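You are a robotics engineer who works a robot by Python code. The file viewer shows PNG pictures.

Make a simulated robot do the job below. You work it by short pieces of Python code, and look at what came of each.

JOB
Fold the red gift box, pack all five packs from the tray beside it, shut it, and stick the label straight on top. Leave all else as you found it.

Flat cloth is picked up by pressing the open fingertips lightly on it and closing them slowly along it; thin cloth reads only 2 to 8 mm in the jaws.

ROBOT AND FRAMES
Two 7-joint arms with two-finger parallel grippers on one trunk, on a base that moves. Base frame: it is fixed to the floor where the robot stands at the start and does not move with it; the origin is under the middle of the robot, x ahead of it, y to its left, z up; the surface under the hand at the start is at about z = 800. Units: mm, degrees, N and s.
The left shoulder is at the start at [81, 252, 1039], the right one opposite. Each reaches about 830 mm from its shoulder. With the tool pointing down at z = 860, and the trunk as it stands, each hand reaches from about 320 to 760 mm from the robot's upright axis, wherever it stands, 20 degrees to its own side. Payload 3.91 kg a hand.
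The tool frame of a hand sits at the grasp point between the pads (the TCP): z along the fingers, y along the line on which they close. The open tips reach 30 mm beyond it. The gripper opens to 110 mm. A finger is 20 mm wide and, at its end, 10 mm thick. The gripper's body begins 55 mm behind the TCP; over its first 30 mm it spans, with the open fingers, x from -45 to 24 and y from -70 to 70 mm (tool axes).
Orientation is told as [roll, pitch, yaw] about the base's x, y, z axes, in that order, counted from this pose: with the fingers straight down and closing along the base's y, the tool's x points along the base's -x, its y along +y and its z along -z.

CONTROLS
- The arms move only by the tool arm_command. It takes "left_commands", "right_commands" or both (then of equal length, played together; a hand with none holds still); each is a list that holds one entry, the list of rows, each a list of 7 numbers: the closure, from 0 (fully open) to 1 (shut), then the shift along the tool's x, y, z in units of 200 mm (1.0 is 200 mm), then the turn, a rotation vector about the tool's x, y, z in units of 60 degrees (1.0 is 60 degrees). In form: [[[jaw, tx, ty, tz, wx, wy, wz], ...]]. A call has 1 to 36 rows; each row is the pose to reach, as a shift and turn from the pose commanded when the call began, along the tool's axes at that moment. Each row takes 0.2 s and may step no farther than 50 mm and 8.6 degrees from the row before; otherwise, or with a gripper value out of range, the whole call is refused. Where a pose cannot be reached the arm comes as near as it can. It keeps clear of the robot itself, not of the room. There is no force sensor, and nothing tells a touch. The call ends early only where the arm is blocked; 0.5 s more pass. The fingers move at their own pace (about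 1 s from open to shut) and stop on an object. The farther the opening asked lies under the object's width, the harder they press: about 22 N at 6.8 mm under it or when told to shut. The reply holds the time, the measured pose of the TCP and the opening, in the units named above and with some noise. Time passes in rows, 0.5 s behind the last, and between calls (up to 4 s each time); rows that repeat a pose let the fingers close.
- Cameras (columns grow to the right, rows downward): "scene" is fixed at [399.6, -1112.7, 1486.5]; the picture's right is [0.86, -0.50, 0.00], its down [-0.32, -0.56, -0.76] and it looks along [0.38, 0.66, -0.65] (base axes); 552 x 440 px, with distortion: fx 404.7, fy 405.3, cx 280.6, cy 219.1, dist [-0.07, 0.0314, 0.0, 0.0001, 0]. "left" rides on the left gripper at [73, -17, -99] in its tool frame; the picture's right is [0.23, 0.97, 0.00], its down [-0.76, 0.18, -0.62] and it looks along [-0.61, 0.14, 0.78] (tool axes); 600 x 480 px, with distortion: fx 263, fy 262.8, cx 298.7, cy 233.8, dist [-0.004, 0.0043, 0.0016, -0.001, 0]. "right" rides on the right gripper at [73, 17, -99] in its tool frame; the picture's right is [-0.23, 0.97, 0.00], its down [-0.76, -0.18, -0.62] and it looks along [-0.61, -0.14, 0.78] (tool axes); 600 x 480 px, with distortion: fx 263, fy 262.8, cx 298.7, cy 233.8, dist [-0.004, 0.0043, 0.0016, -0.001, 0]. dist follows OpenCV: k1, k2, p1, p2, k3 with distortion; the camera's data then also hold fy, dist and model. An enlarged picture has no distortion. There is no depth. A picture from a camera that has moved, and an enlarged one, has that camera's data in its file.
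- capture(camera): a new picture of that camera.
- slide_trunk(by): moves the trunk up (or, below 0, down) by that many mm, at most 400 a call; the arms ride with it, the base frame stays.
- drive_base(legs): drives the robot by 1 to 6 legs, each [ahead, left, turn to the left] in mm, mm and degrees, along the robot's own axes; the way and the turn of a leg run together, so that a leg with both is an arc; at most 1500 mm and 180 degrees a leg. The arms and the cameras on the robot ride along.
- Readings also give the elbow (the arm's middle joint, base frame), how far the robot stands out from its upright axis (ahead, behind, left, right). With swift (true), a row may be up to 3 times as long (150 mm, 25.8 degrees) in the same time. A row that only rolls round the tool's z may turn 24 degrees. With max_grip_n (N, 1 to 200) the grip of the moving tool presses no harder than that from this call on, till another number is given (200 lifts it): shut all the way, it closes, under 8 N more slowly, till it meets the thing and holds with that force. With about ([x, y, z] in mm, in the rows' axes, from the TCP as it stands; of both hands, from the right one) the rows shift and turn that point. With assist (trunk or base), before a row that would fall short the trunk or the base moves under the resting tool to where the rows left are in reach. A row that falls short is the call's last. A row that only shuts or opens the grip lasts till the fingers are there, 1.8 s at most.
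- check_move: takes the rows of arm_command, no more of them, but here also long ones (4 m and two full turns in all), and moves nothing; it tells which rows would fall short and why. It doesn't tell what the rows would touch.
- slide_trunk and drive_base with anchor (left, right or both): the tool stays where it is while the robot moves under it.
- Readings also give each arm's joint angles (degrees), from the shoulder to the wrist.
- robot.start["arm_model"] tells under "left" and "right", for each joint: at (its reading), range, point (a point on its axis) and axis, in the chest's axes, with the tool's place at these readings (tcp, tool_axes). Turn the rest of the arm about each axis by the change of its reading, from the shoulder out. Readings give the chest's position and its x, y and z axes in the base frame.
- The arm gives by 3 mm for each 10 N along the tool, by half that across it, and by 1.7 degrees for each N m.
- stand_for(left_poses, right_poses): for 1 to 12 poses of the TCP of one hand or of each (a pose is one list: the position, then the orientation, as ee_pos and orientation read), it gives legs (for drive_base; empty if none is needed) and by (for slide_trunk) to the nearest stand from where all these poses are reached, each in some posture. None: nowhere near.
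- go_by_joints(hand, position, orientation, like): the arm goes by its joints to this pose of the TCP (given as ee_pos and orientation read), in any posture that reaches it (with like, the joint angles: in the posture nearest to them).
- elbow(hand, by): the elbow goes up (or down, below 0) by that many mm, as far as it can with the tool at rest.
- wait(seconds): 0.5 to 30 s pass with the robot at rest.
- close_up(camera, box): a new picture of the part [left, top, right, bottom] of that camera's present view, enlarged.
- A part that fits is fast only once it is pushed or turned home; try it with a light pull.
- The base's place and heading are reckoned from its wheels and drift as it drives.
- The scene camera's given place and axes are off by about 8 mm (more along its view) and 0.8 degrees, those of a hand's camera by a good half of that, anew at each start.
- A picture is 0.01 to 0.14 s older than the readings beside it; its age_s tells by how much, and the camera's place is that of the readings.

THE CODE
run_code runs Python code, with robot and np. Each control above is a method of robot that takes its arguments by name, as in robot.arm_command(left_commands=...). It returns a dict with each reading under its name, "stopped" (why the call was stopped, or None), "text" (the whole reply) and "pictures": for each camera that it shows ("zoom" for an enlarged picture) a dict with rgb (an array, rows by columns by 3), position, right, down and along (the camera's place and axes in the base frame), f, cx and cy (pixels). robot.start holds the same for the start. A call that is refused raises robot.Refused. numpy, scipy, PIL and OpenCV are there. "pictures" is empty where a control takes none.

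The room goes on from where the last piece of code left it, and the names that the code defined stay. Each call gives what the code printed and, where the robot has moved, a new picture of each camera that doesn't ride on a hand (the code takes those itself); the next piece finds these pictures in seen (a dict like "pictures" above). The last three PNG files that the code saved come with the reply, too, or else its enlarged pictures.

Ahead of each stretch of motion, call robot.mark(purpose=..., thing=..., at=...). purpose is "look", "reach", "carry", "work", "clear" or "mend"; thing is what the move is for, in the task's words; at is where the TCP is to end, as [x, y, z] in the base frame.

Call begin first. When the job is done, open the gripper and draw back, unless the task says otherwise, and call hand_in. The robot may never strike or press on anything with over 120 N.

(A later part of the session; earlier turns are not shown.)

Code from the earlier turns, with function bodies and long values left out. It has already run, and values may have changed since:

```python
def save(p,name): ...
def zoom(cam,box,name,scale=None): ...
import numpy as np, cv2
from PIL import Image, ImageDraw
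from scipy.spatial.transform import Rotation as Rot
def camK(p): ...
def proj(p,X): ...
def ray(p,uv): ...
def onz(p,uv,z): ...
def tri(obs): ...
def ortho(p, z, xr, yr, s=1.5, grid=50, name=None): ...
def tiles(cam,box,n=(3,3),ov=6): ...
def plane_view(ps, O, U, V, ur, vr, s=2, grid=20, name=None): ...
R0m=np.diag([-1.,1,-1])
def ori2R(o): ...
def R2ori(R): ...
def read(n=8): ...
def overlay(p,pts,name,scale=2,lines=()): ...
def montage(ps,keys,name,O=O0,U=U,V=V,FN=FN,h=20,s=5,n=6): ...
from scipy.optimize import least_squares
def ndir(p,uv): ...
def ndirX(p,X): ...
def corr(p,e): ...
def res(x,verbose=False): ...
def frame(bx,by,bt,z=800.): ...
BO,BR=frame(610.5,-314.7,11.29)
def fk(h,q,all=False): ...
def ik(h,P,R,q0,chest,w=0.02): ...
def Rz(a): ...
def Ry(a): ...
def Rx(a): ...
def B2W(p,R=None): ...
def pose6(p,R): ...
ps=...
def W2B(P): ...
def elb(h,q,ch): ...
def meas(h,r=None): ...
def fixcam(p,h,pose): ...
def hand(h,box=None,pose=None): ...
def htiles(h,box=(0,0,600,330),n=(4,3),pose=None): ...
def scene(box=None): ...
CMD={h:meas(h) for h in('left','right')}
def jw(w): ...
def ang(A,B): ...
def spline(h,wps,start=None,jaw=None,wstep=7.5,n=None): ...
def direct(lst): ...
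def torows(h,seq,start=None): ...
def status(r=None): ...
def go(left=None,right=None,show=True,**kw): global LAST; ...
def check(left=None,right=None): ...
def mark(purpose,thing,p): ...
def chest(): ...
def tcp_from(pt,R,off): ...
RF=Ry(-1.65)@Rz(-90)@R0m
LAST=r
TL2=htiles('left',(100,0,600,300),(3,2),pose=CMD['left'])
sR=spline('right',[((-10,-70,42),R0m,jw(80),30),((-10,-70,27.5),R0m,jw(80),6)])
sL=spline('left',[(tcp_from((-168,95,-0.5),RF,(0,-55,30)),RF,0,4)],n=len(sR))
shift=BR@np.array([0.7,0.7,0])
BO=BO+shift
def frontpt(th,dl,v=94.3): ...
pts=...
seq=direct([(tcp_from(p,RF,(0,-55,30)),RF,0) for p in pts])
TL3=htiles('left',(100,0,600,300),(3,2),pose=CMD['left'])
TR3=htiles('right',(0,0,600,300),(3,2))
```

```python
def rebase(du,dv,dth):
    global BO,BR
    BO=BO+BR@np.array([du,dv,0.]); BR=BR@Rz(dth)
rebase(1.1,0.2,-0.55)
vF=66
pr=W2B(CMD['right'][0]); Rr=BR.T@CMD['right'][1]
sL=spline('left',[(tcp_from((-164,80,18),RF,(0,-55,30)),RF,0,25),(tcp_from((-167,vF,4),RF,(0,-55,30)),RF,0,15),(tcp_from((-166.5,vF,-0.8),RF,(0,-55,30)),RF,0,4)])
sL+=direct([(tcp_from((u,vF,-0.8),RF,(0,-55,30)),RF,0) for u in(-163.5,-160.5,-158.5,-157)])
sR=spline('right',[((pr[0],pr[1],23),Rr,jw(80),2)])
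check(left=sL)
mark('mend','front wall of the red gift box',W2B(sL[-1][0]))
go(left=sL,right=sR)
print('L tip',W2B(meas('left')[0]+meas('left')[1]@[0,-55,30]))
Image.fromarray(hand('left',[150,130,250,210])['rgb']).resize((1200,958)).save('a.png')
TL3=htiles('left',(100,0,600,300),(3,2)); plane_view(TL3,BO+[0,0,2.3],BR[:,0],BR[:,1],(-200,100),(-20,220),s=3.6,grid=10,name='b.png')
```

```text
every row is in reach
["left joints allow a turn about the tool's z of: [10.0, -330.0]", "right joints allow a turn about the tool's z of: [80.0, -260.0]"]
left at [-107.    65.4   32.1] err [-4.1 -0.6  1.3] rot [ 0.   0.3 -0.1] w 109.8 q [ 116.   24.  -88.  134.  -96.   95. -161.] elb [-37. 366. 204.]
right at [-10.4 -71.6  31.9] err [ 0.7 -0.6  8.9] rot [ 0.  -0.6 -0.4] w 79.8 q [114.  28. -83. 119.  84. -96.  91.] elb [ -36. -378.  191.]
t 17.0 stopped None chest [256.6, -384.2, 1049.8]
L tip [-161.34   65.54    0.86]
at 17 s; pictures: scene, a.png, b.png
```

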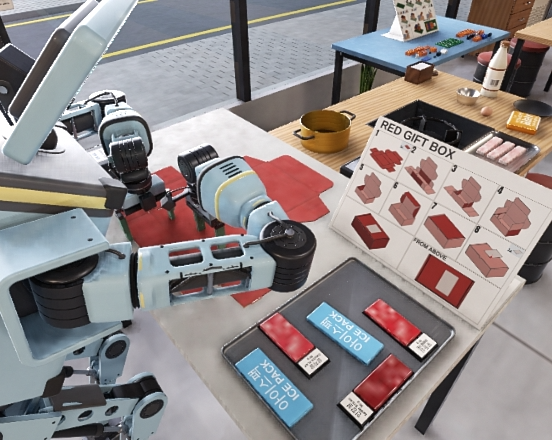

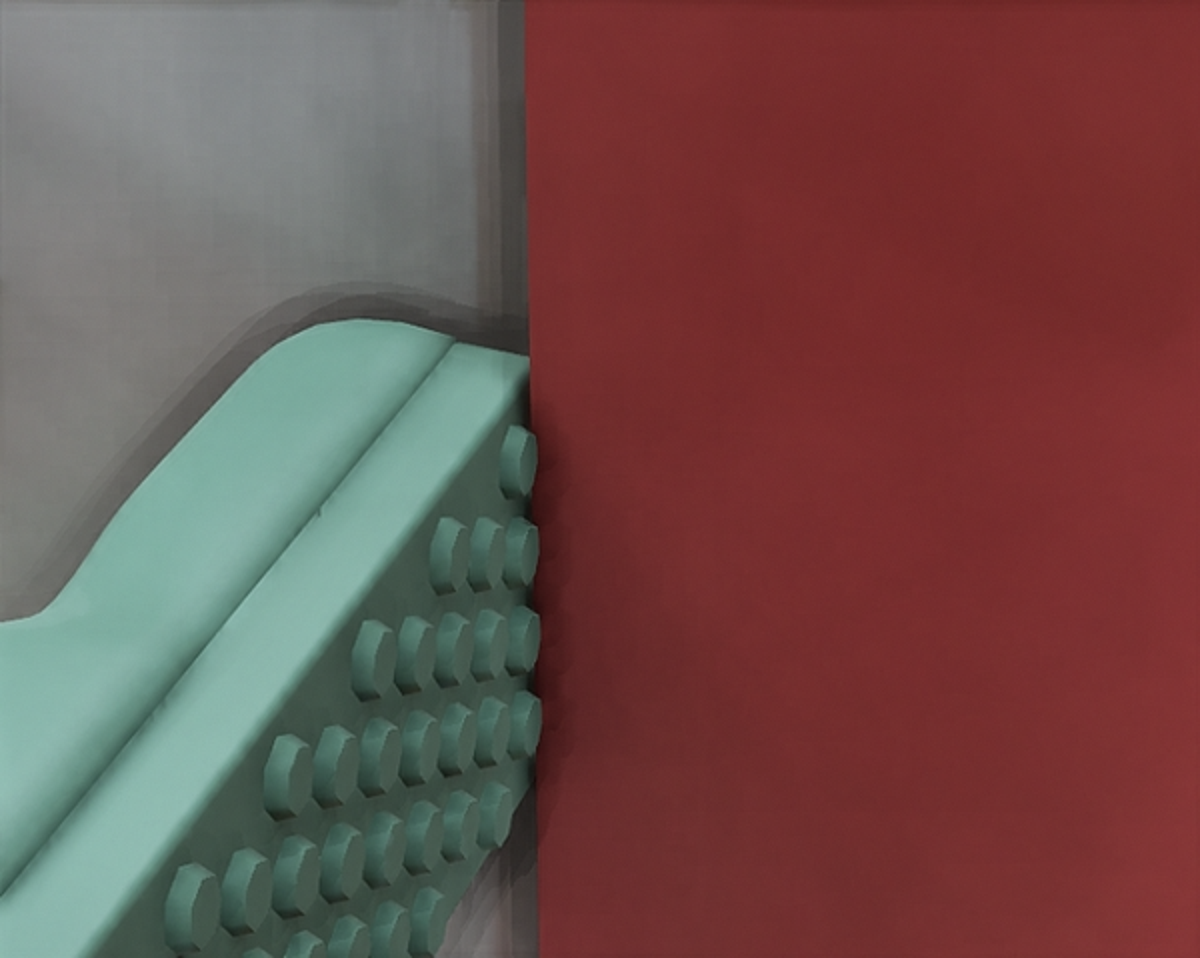

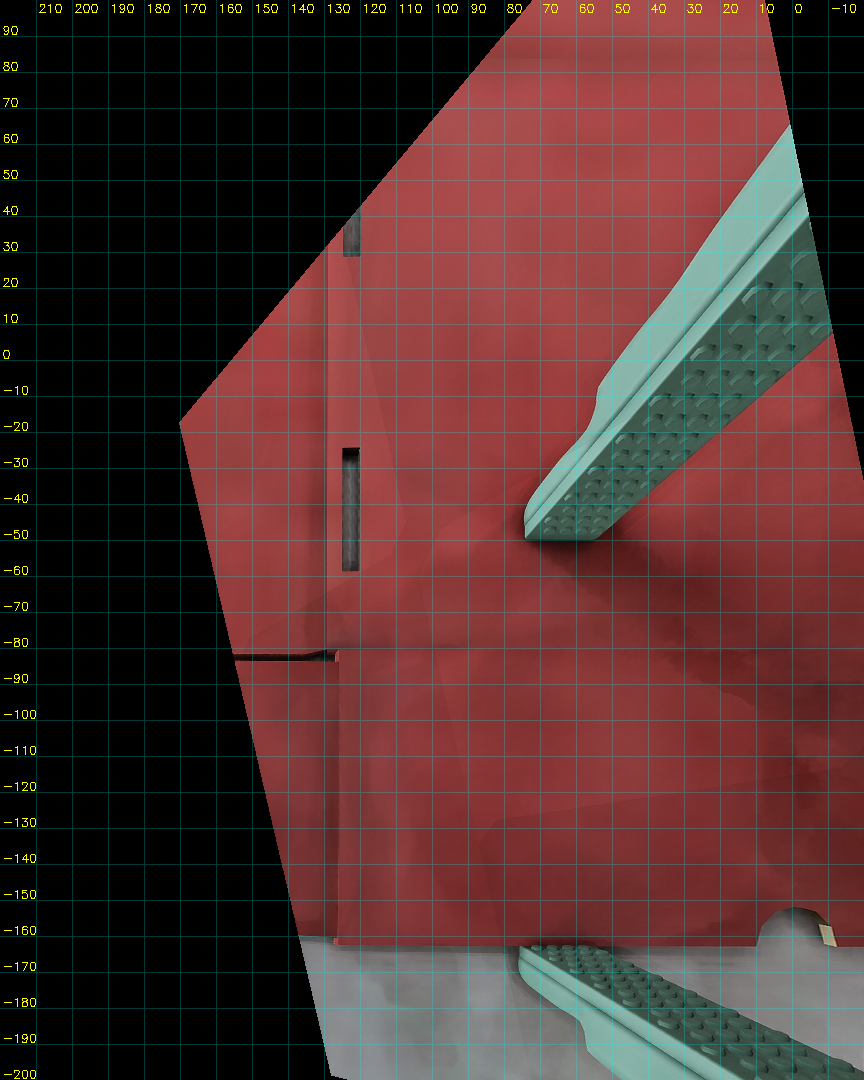

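```python
def fpt(th,r,v=vF,hu=-80.7):
    t=np.radians(th); return np.array([hu-r*np.cos(t),v,r*np.sin(t)-0.8*np.cos(t)])
seq=direct([(tcp_from(fpt(t,76.3),RF,(0,-55,30)),RF,0) for t in (2,6,12,19,26,32)])
mark('work','front wall of the red gift box',W2B(seq[-1][0]))
go(left=seq)
print('L tip',W2B(meas('left')[0]+meas('left')[1]@[0,-55,30]))
Image.fromarray(hand('left')['rgb']).resize((1200,960)).save('a.png')
Image.fromarray(hand('left',[150,130,250,210])['rgb']).resize((1200,958)).save('b.png')
Image.fromarray(scene([100,140,260,300])['rgb']).resize((1104,886)).save('c.png')
```

```text
["left joints allow a turn about the tool's z of: [0.0, -330.0]"]
left at [-93.4  66.5  71.2] err [-2.1  0.5 -0.1] rot [ 0.1  0.3 -0.3] w 109.8 q [ 121.   24.  -83.  132.  -89.   96. -163.] elb [-34. 367. 228.]
right at [-10.3 -70.2  32.8] err [0.8 0.8 9.8] rot [ 0.1 -0.3 -0.6] w 79.9 q [114.  28. -83. 119.  84. -96.  91.] elb [ -36. -379.  192.]
t 18.6 stopped None chest [257.2, -384.6, 1048.1]
L tip [-147.7    66.86   39.96]
at 19 s; pictures: scene, a.png, b.png, c.png
```

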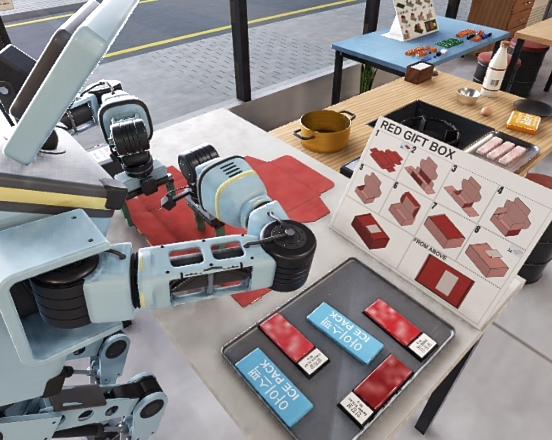

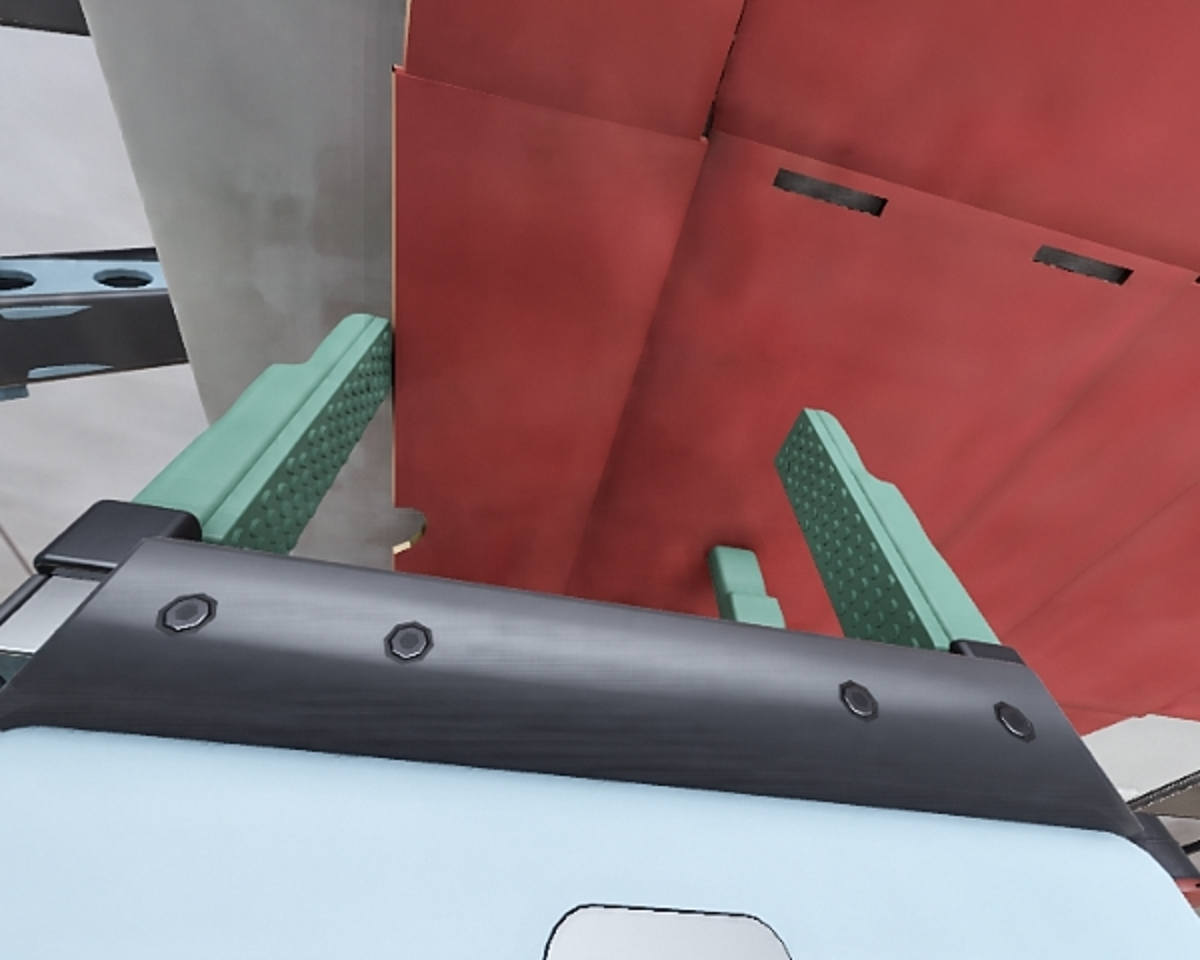

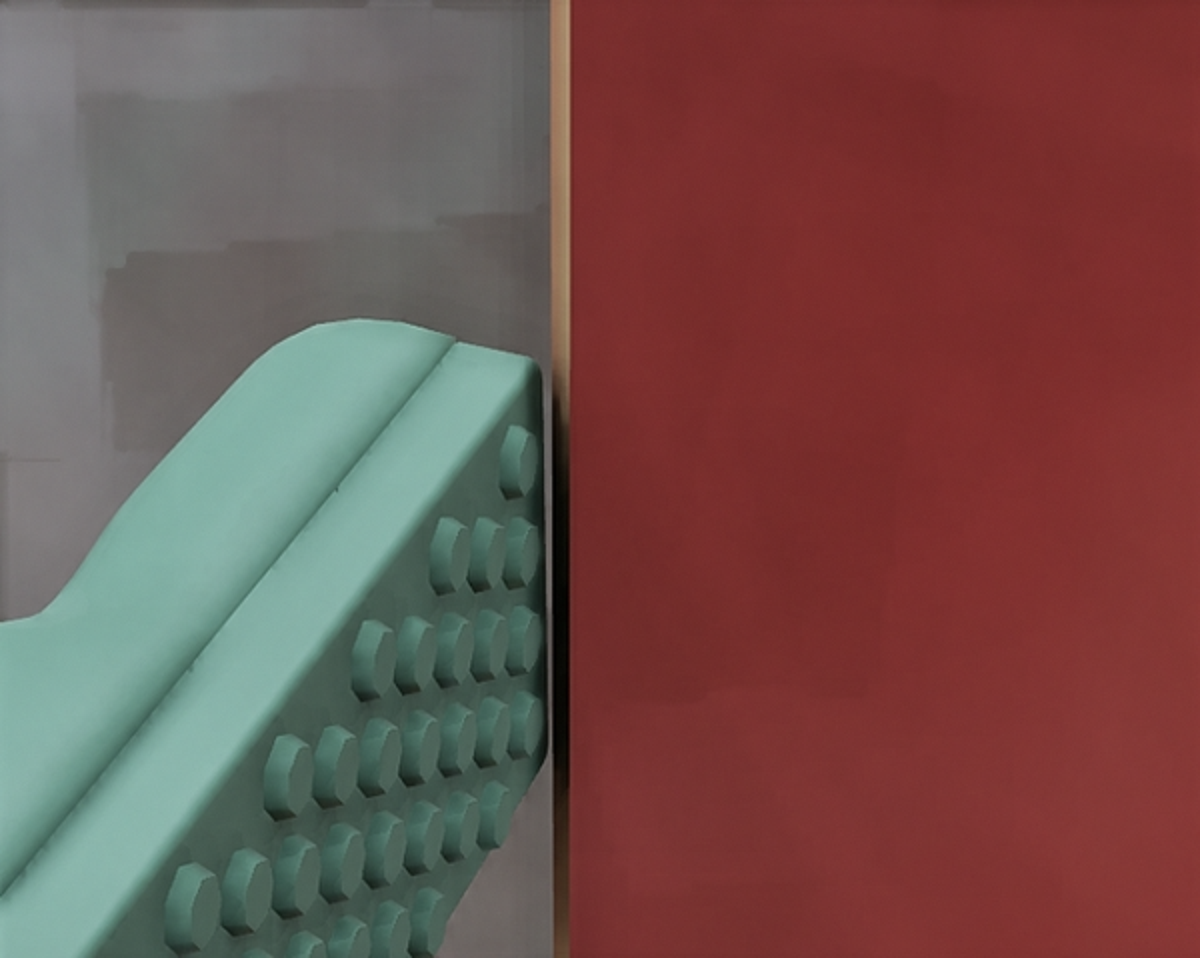

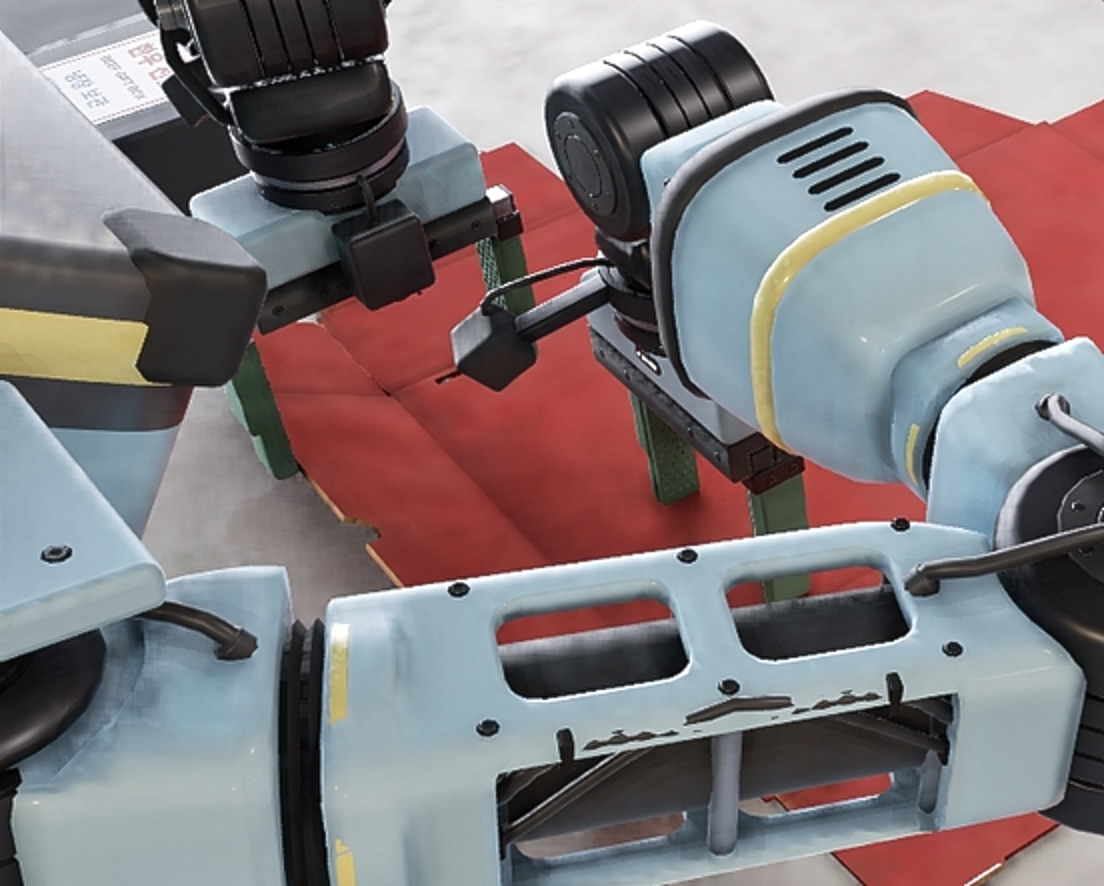

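```python
TH=2.4; HZ=1.2
def rotabout(p,axis,deg):
    R=Rot.from_rotvec(np.array(axis,float)*np.radians(deg)).as_matrix(); p=np.array(p,float); T=np.eye(4); T[:3,:3]=R; T[:3,3]=p-R@p; return T
def panelT(A):
    g=lambda k:A.get(k,0.); T={'base':np.eye(4)}
    T['F']=rotabout((-81.5,0,HZ),(0,1,0),g('F')); T['B']=rotabout((81.5,0,HZ),(0,-1,0),g('B'))
    T['lid']=T['B']@rotabout((163,0,HZ),(0,-1,0),g('lid')); T['tuck']=T['lid']@rotabout((323,0,HZ),(0,-1,0),g('tuck'))
    for n,s in(('L',1),('R',-1)):
        T['F'+n]=T['F']@rotabout((0,s*125.3,HZ),(s,0,0),g('F'+n)); T['B'+n]=T['B']@rotabout((0,s*125.3,HZ),(s,0,0),g('B'+n))
        T['f'+n]=T['lid']@rotabout((0,s*117.6,HZ),(s,0,0),g('f'+n)); T[n]=rotabout((0,s*128.5,HZ),(s,0,0),g(n))
        T['s'+n]=T[n]@rotabout((0,s*210,HZ),(s,0,0),g('i'+n)/2); T['i'+n]=T['s'+n]@rotabout((0,s*216.5,HZ),(s,0,0),g('i'+n)/2)
    return T
OUT={'base':[[(-81.5,-128.5),(81.5,-128.5),(81.5,128.5),(-81.5,128.5)]]+[[(a*26.3,s*119.6),(a*60.2,s*119.6),(a*60.2,s*124.2),(a*26.3,s*124.2)] for a in(1,-1) for s in(1,-1)],
 'F':[[(-81.5,-125.6),(-162.6,-125.6),(-162.6,-10.5),(-152,0),(-162.6,10.5),(-162.6,125.6),(-81.5,125.6)]],'B':[[(81.5,-125.6),(163,-125.6),(163,125.6),(81.5,125.6)]],
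 'lid':[[(163,-117.6),(323,-117.6),(323,117.6),(163,117.6)]],'tuck':[[(323,-113),(380,-113),(393,-107),(398,-93),(398,93),(393,107),(380,113),(323,113)]]}
for n,s in(('L',1),('R',-1)):
    for k,a in(('F',-1),('B',1)): OUT[k+n]=[[(a*85,s*125.3),(a*85,s*198),(a*89.5,s*202.7),(a*144.8,s*202.7),(a*157,s*178),(a*160.3,s*125.3)]]
    OUT['f'+n]=[[(165,s*117.6),(167,s*128),(172,s*140),(183,s*154),(196,s*166),(214,s*178),(233,s*189),(290.6,s*189),(316,s*117.6)]]
    OUT[n]=[[(-83,s*128.5),(-83,s*210),(83,s*210),(83,s*128.5)]]; OUT['s'+n]=[[(-79,s*210),(-79,s*216.5),(79,s*216.5),(79,s*210)]]
    OUT['i'+n]=[[(-79,s*216.5),(-76,s*295.7),(-59,s*295.7),(-57.5,s*298.7),(-29,s*298.7),(-27.5,s*295.7),(27.5,s*295.7),(29,s*298.7),(57.5,s*298.7),(59,s*295.7),(76,s*295.7),(79,s*216.5)]]
def ppt(T,k,u,v,w=TH): return B2W((T[k]@[u,v,w,1])[:3])
def wire(A,w=TH):
    T=panelT(A); L=[]
    for k in OUT:
        for poly in OUT[k]:
            P=np.array([ppt(T,k,u,v,w) for u,v in poly+poly[:1]])
            for a,b in zip(P[:-1],P[1:]): L.append(np.linspace(a,b,5))
    return L
def show(p,A,name,scale=2,pts=()): overlay(p,pts,name,scale,wire(A) if A is not None else ())
def fit(obs,A,keys,base=False,verbose=True):
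    """obs: (pic,(col,row),panel,u,v[,w]); fits angles (and base pose)"""
    global BO,BR
    BOs,BRs=BO.copy(),BR.copy()
    def f(x):
        global BO,BR
        A2=dict(A); A2.update(zip(keys,x)); 
        if base: e=x[len(keys):]; BO=BOs+BRs@np.array([e[0],e[1],0]); BR=BRs@Rz(e[2])
        T=panelT(A2); r=[]
        for o in obs:
            X=ppt(T,*o[2:]); r+=list((proj(o[0],X)[0]-o[1])/o[0]['f']*np.linalg.norm(X-o[0]['position']))
        return np.array(r)
    s=least_squares(f,[A.get(k,0.) for k in keys]+([0,0,0] if base else [])); e=f(s.x); BO,BR=BOs,BRs
    if verbose: print(dict(zip(keys,s.x.round(1))),'base',s.x[len(keys):].round(2),'res mm',e.round(1))
    return s.x
pl=hand('left'); show(pl,{'F':31},'a.png'); show(scene([100,140,260,300]),{'F':31},'b.png'); show(hand('right'),{'F':31},'c.png')
```

```text
at 19 s; pictures: a.png, b.png, c.png
```

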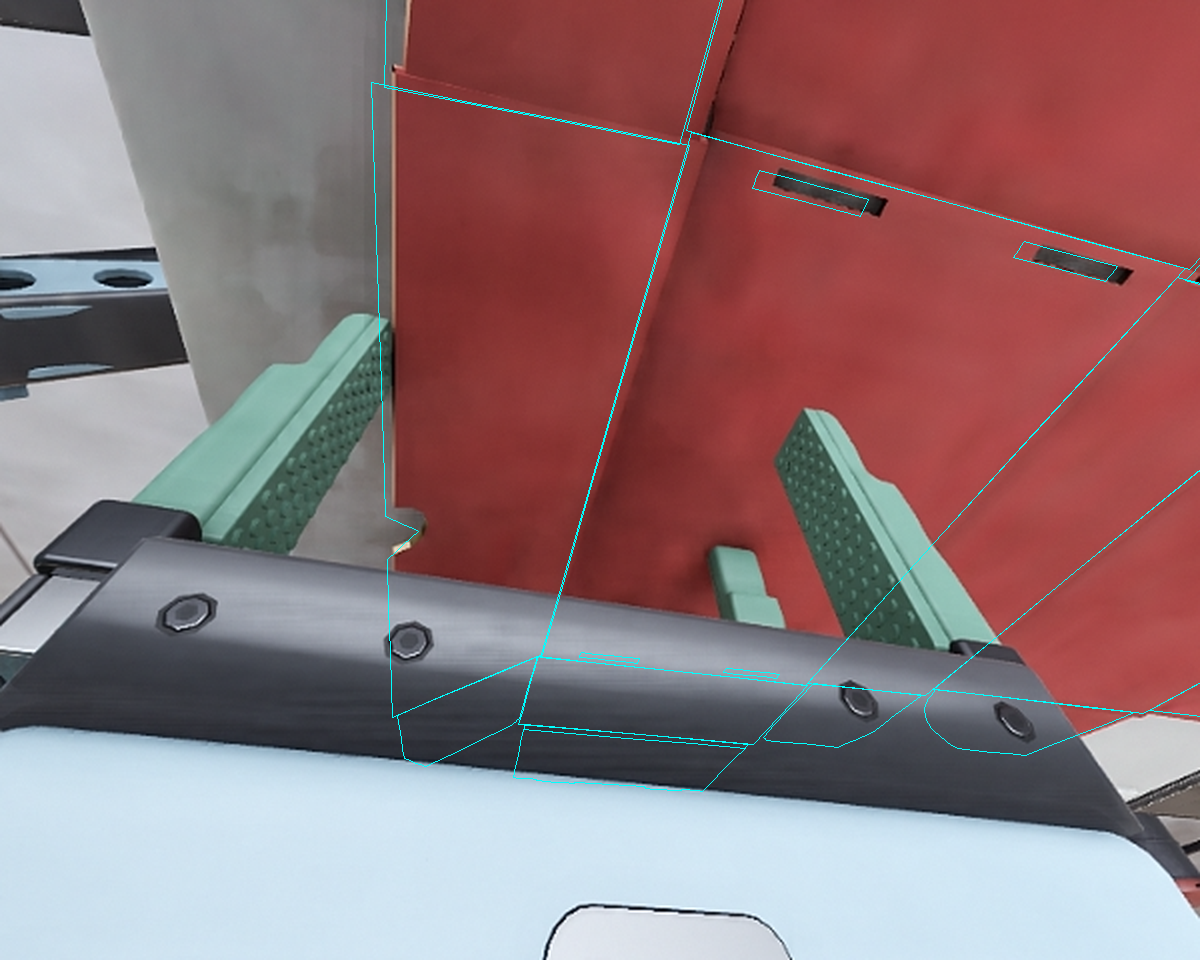

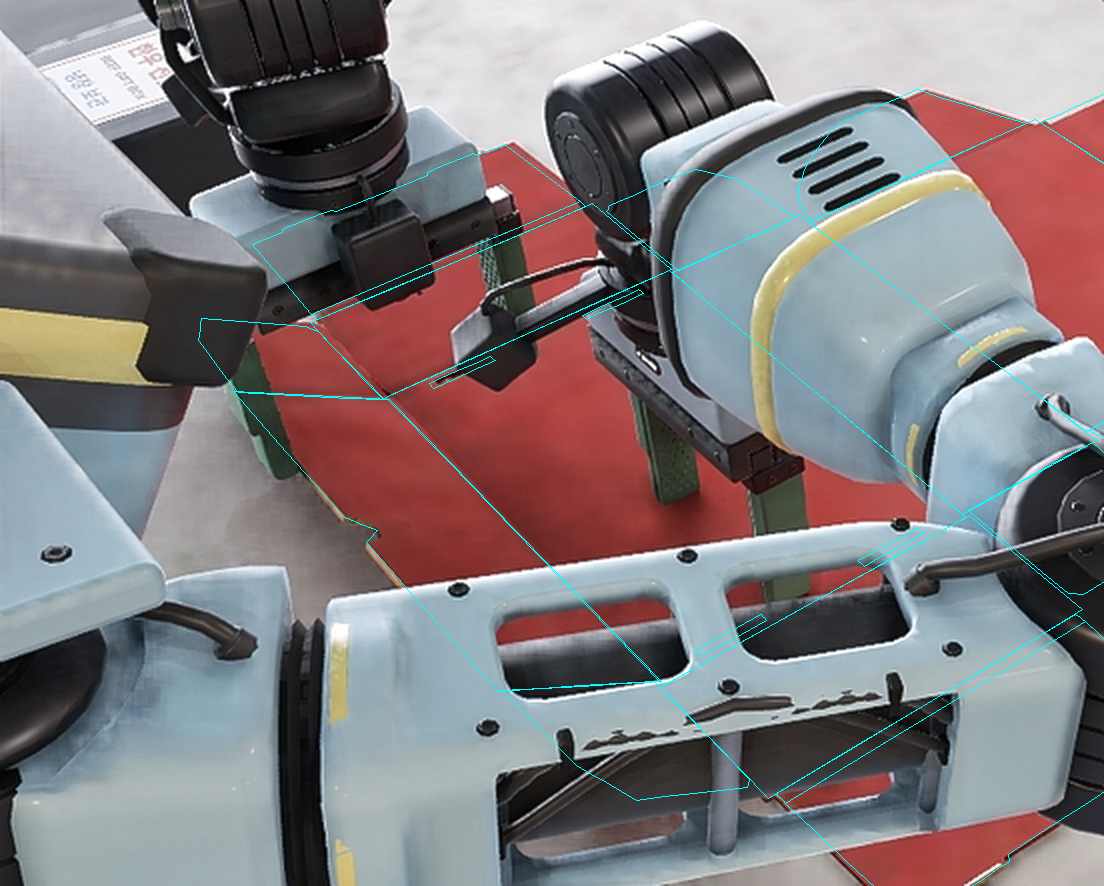

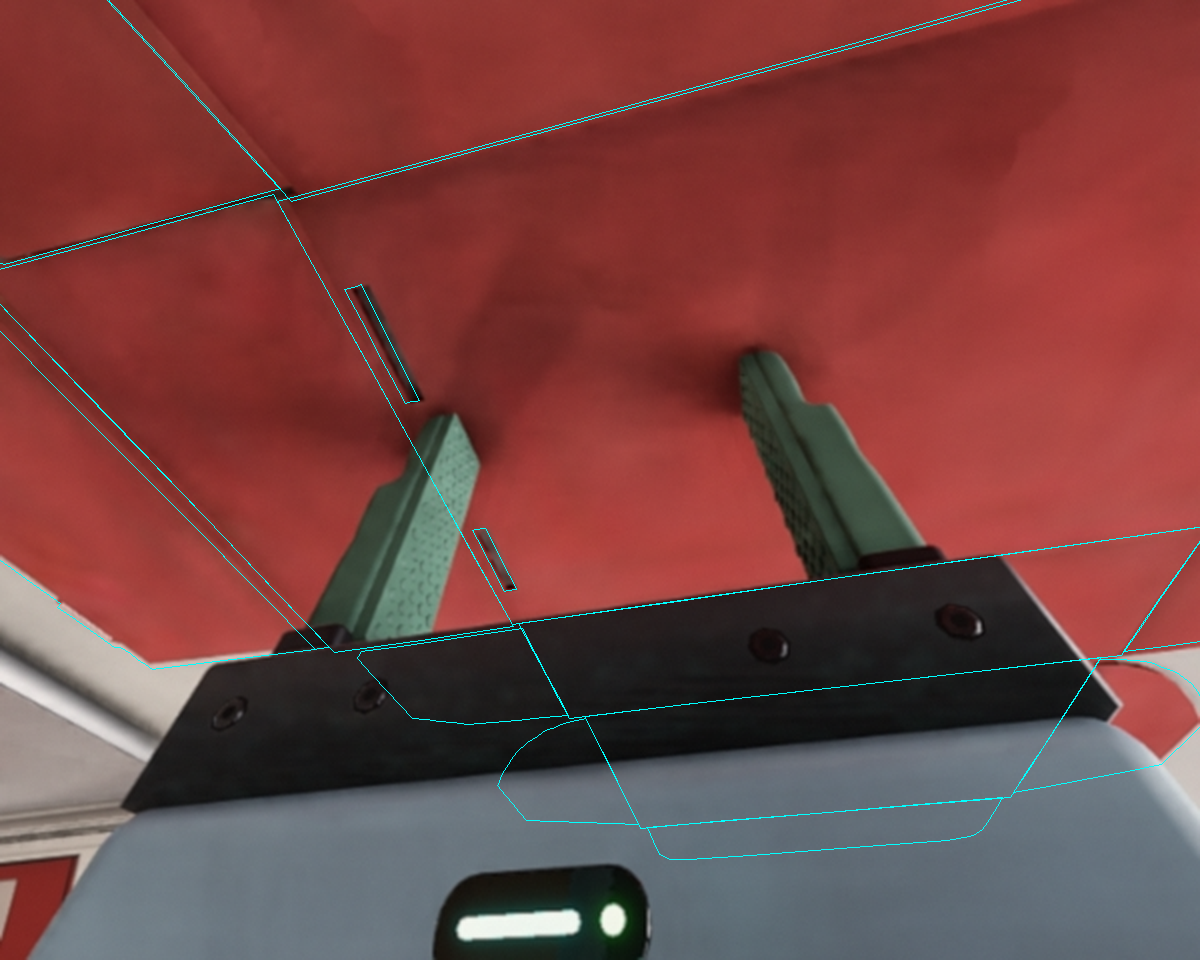

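```python
pr_=hand('right')
h2=lambda a,b:(a/2-0.5,b/2-0.5)
obs=[(pl,h2(780,168),'base',-60.2,124.2),(pl,h2(887,200),'base',-26.3,124.2),(pl,h2(1042,245),'base',26.3,124.2),(pl,h2(1133,270),'base',60.2,124.2),
     (pl,h2(403,68),'F',-162.6,125.6),(pl,h2(399,507),'F',-162.6,10.5),(pr_,h2(354,288),'base',-60.2,-124.2),(pr_,h2(424,400),'base',-26.3,-119.6),(pr_,h2(517,589),'base',60.2,-119.6)]
x=fit(obs,{'F':31},['F'],base=True)
print('L tip',W2B(meas('left')[0]+meas('left')[1]@[0,-55,30]))
```

```text
{'F': np.float64(30.9)} base [ 3.1   0.98 -1.13] res mm [ 0.4 -0.4  0.7 -0.3 -0.3 -0.1 -0.7  0.7 -0.2 -0.6 -0.9  0.8 -0.1  0.5  0.6  0.4 -0.3  0.7]
L tip [-147.7    66.86   39.96]
at 19 s; pictures: none, as the robot has not moved
```

```python
rebase(*x[1:])
def tipcmd(h,off): return W2B(CMD[h][0]+CMD[h][1]@np.array(off,float))
p0=tipcmd('left',(0,-55,30)); print(p0, np.hypot(p0[0]+81.5,p0[2]-1.2), np.degrees(np.arctan2(p0[2]-1.2,-(p0[0]+81.5))))
lst=[]
for t in (35,42,50,58,66,74,82,90,97,103,108,110):
    r_=np.interp(t,[30,45,90,110],[77.5,76.5,77,77]); tilt=np.interp(t,[30,50,110],[1.65,4,17]); yw=np.interp(t,[30,60,110],[1.0,0.5,5])
    R=Ry(-tilt)@Rz(-90+yw)@R0m; tt=np.radians(t)
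    lst.append((tcp_from((-81.5-r_*np.cos(tt),p0[1],1.2+r_*np.sin(tt)),R,(0,-55,30)),R,0))
seq=direct(lst); check(left=seq)
q=np.array(LAST['left_joint angles'])
for P,R,j in seq: q,e1,e2=ik('left',P,R,q,chest()); print(W2B(P).round(0),q.round(0),round(e1,1))
```

```text
[-149.76   62.08   39.75] 78.39984864942683 29.456739834704027
every row is in reach
[-91.  63.  78.] [ 122.   25.  -82.  132.  -89.   97. -164.] 0.0
[-85.  63.  85.] [ 123.   25.  -82.  131.  -88.   97. -165.] 0.0
[-78.  63.  94.] [ 124.   25.  -81.  130.  -88.   98. -166.] 0.0
[-70.  63. 102.] [ 125.   25.  -81.  129.  -88.   98. -167.] 0.0
[-62.  63. 108.] [ 126.   25.  -80.  129.  -89.   99. -167.] 0.0
[-53.  64. 113.] [ 127.   25.  -80.  128.  -90.   99. -167.] 0.0
[-44.  64. 117.] [ 127.   25.  -80.  127.  -91.   99. -168.] 0.0
[-35.  65. 120.] [ 128.   25.  -81.  127.  -93.   99. -168.] 0.0
[-26.  66. 120.] [ 128.   26.  -81.  126.  -95.   99. -168.] 0.0
[-19.  66. 120.] [ 128.   26.  -81.  126.  -96.   98. -169.] 0.0
[-14.  67. 119.] [ 128.   26.  -82.  126.  -98.   98. -169.] 0.0
[-12.  67. 118.] [ 128.   26.  -82.  126.  -98.   98. -169.] 0.0
at 19 s; pictures: scene
```

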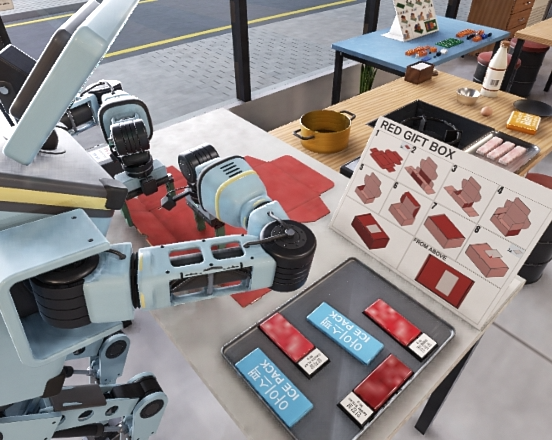

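```python
mark('work','front wall of the red gift box',W2B(seq[-1][0]))
go(left=seq)
print('L tip',W2B(meas('left')[0]+meas('left')[1]@[0,-55,30]))
def look(A,sbox=[100,120,280,300],L=True,R=True):
    global pl,pr_,ps
    ps=scene(sbox); show(ps,A,'a.png')
    if L: pl=hand('left'); show(pl,A,'b.png')
    if R: pr_=hand('right'); show(pr_,A,'c.png')
look({'F':110},R=False)
```

```text
["left joints allow a turn about the tool's z of: [0.0, -340.0]"]
left at [-13.6  66.5 118.2] err [-2.1 -0.4 -0.1] rot [ 0.2  0.7 -0.2] w 109.8 q [ 127.   26.  -81.  126.  -98.   99. -169.] elb [-49. 369. 259.]
right at [-11.9 -71.3  32.8] err [0.9 0.9 9.8] rot [ 0.1 -0.3 -0.6] w 79.9 q [114.  28. -83. 119.  84. -96.  91.] elb [ -32. -381.  193.]
t 21.3 stopped None chest [257.5, -384.6, 1048.1]
L tip [-57.76  62.    73.98]
at 21 s; pictures: scene, a.png, b.png
```

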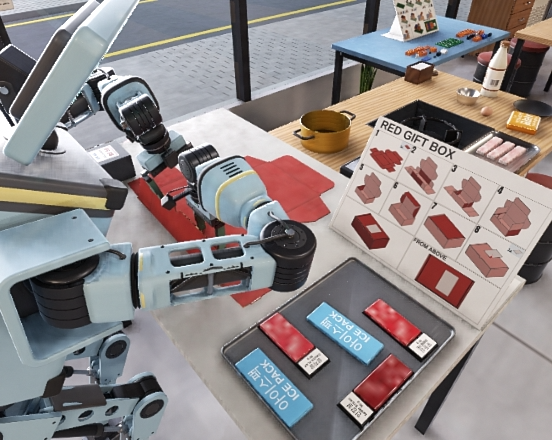

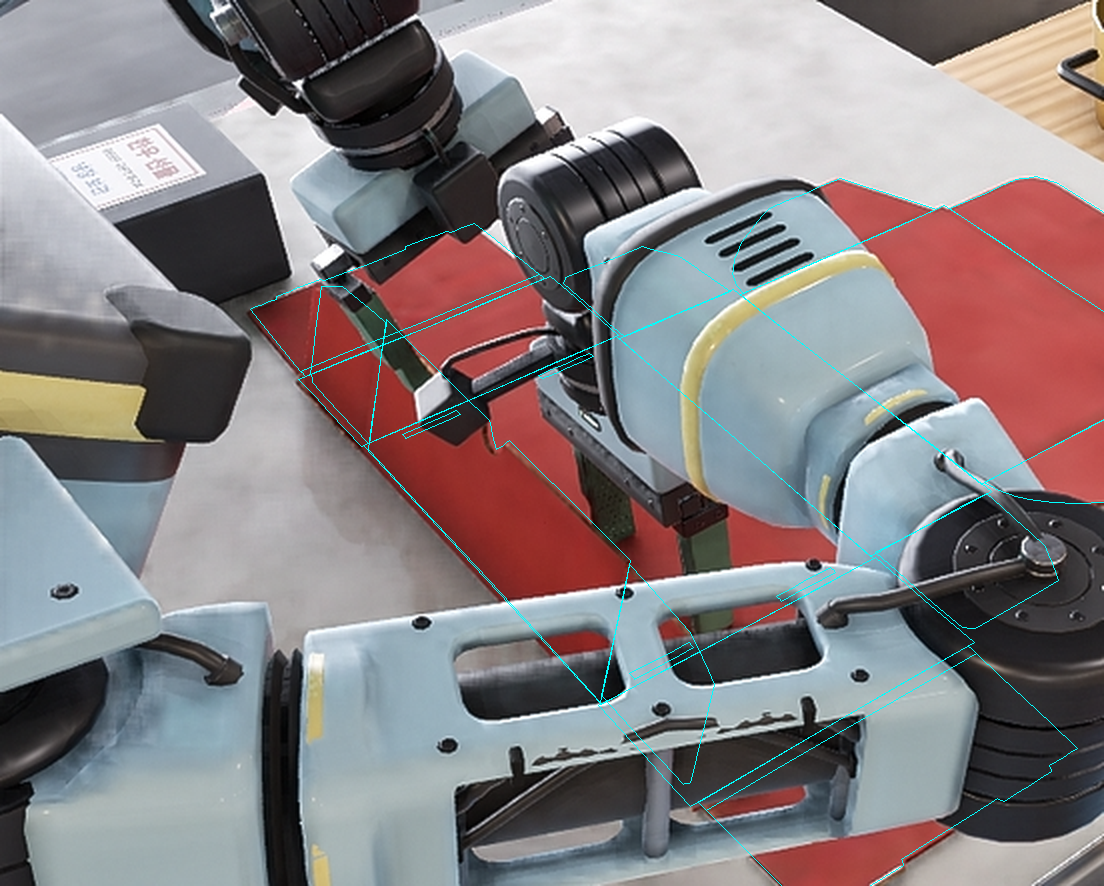

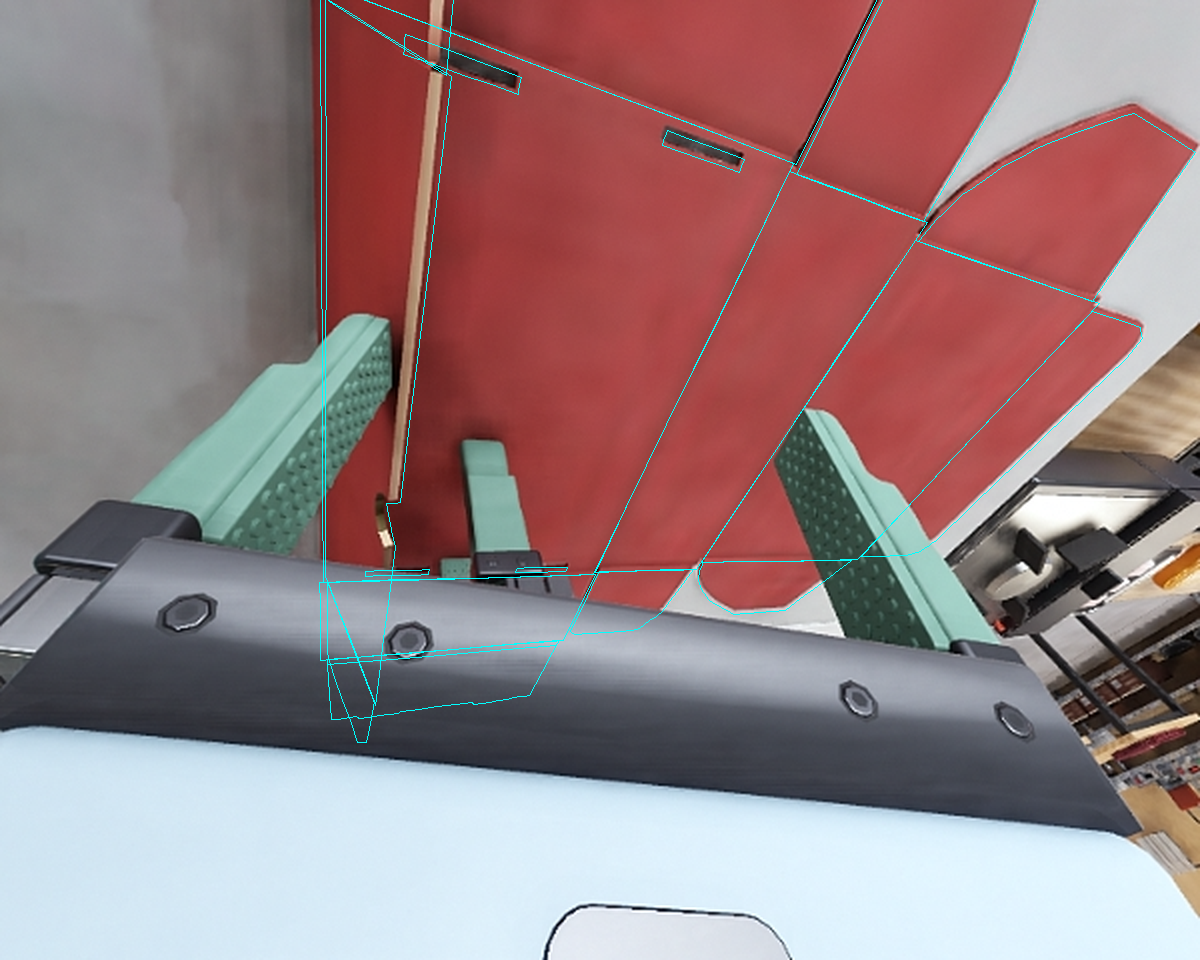

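```python
Rb=Ry(-12)@Rz(-85)@R0m
seq=spline('left',[(tcp_from((-80,64,72),Rb,(0,-55,30)),Rb,0,12),(tcp_from((-112,66,66),Rb,(0,-55,30)),Rb,0,16)])
mark('clear','front wall of the red gift box',W2B(seq[-1][0]))
go(left=seq)
print('L tip',W2B(meas('left')[0]+meas('left')[1]@[0,-55,30]))
look({'F':90},R=False)
```

```text
["left joints allow a turn about the tool's z of: [10.0, -330.0]"]
left at [-64.4  70.4 107.7] err [ 0.3 -0.4  1. ] rot [ 0.1 -0.  -0.1] w 109.8 q [ 126.   26.  -81.  133.  -93.   99. -161.] elb [-49. 372. 257.]
right at [-11.9 -71.2  32.8] err [0.9 1.  9.8] rot [ 0.1 -0.3 -0.6] w 79.9 q [114.  28. -83. 119.  84. -96.  91.] elb [ -32. -381.  193.]
t 23.3 stopped None chest [257.5, -384.6, 1048.6]
L tip [-111.71   65.8    66.93]
at 23 s; pictures: scene, a.png, b.png
```

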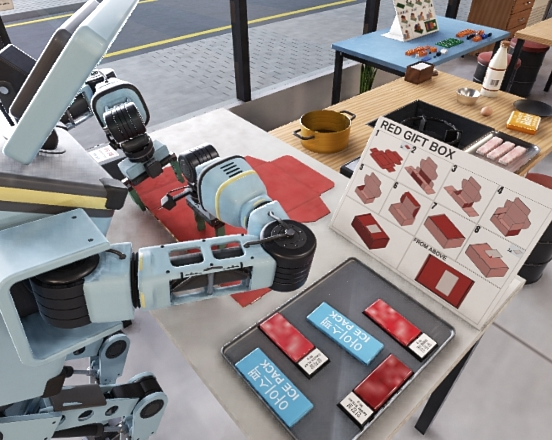

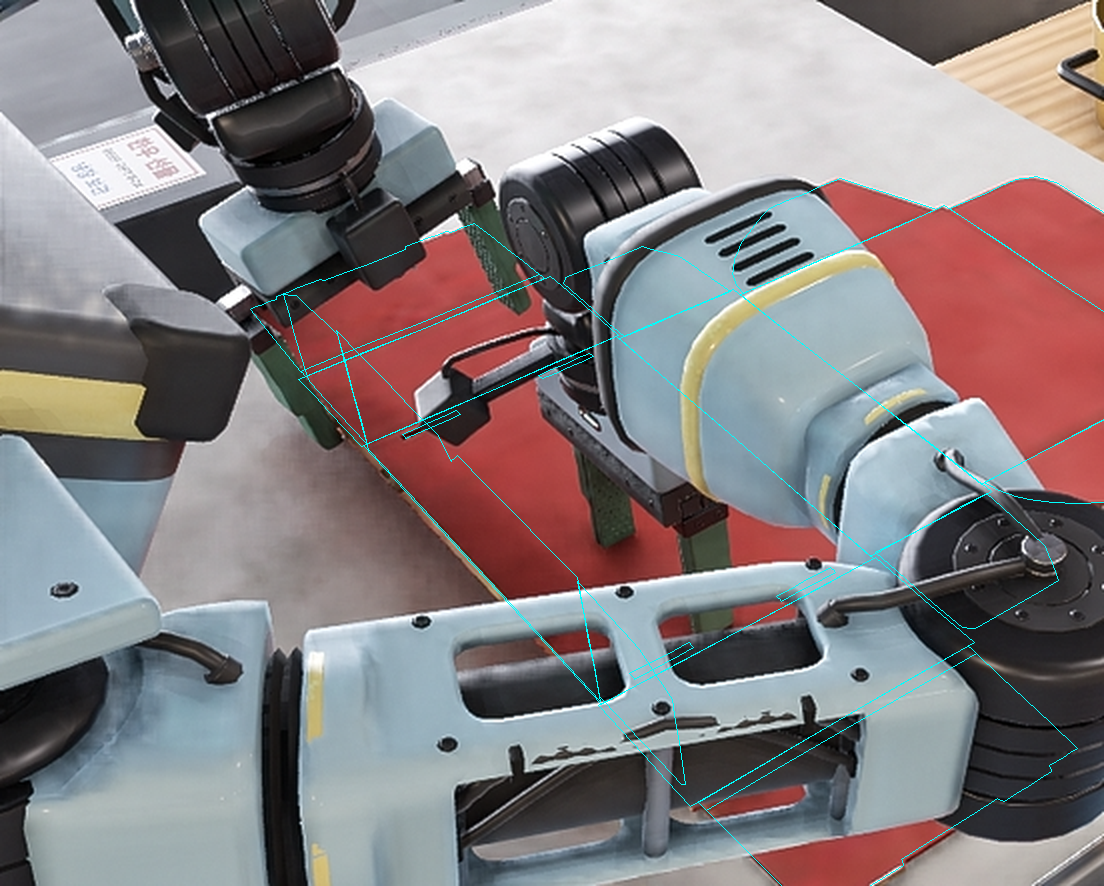

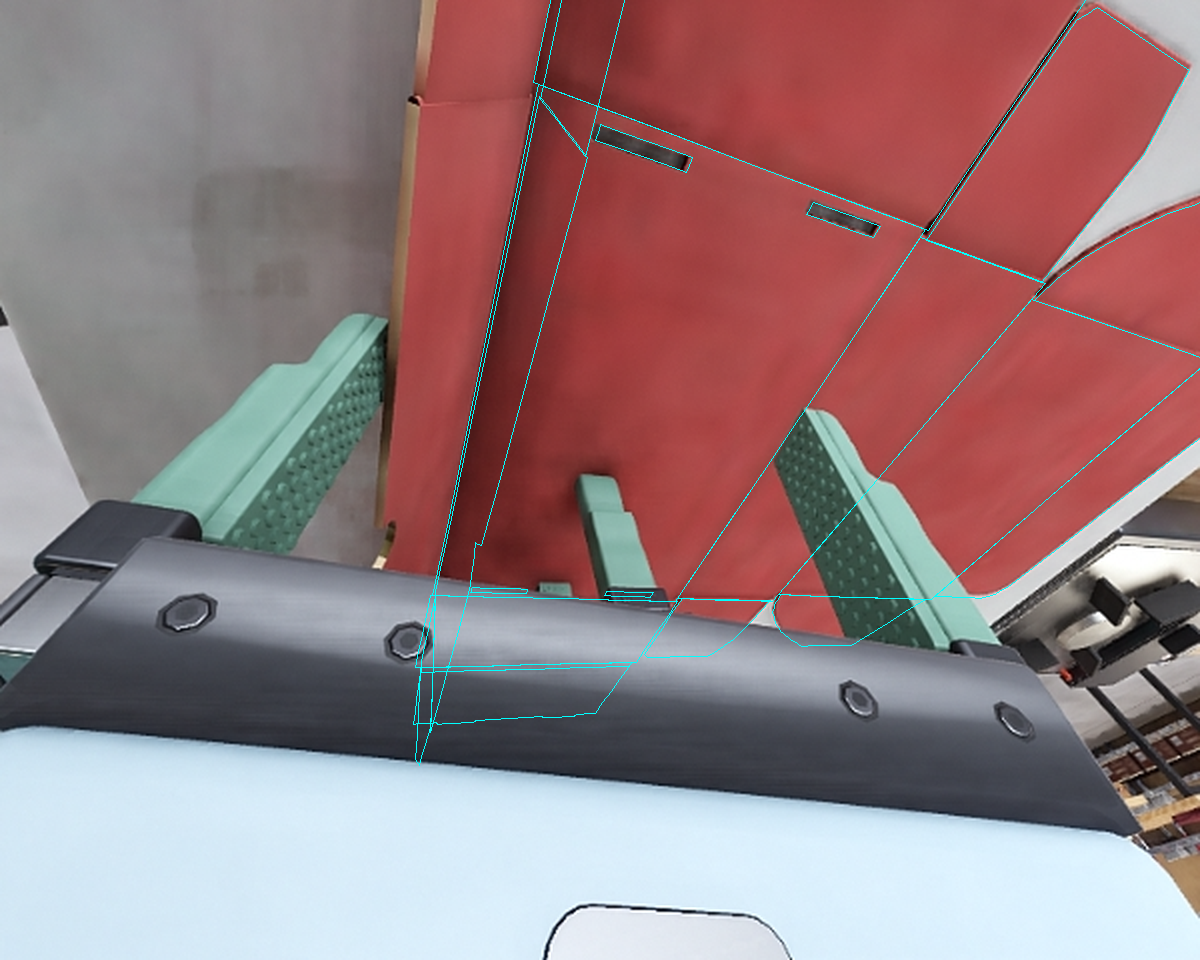

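```python
Rb=Ry(-8)@Rz(-85)@R0m
seq=spline('left',[(tcp_from((-130,66,57),Rb,(0,-55,30)),Rb,0,12),(tcp_from((-146,66,44),Rb,(0,-55,30)),Rb,0,12)])
mark('clear','front wall of the red gift box',W2B(seq[-1][0]))
go(left=seq)
print('L tip',W2B(meas('left')[0]+meas('left')[1]@[0,-55,30]))
look({'F':60},R=False)
```

```text
["left joints allow a turn about the tool's z of: [10.0, -330.0]"]
left at [-94.2  72.   81.1] err [ 1.7  1.2 -0.2] rot [ 0.  -0.1 -0.2] w 109.8 q [ 123.   25.  -83.  136.  -93.   98. -157.] elb [-46. 369. 238.]
right at [-11.9 -71.2  32.8] err [0.9 1.  9.8] rot [ 0.  -0.3 -0.6] w 79.9 q [114.  28. -83. 119.  84. -96.  91.] elb [ -32. -381.  193.]
t 24.5 stopped None chest [257.6, -384.6, 1048.6]
L tip [-144.23   67.36   43.65]
at 25 s; pictures: scene, a.png, b.png
```

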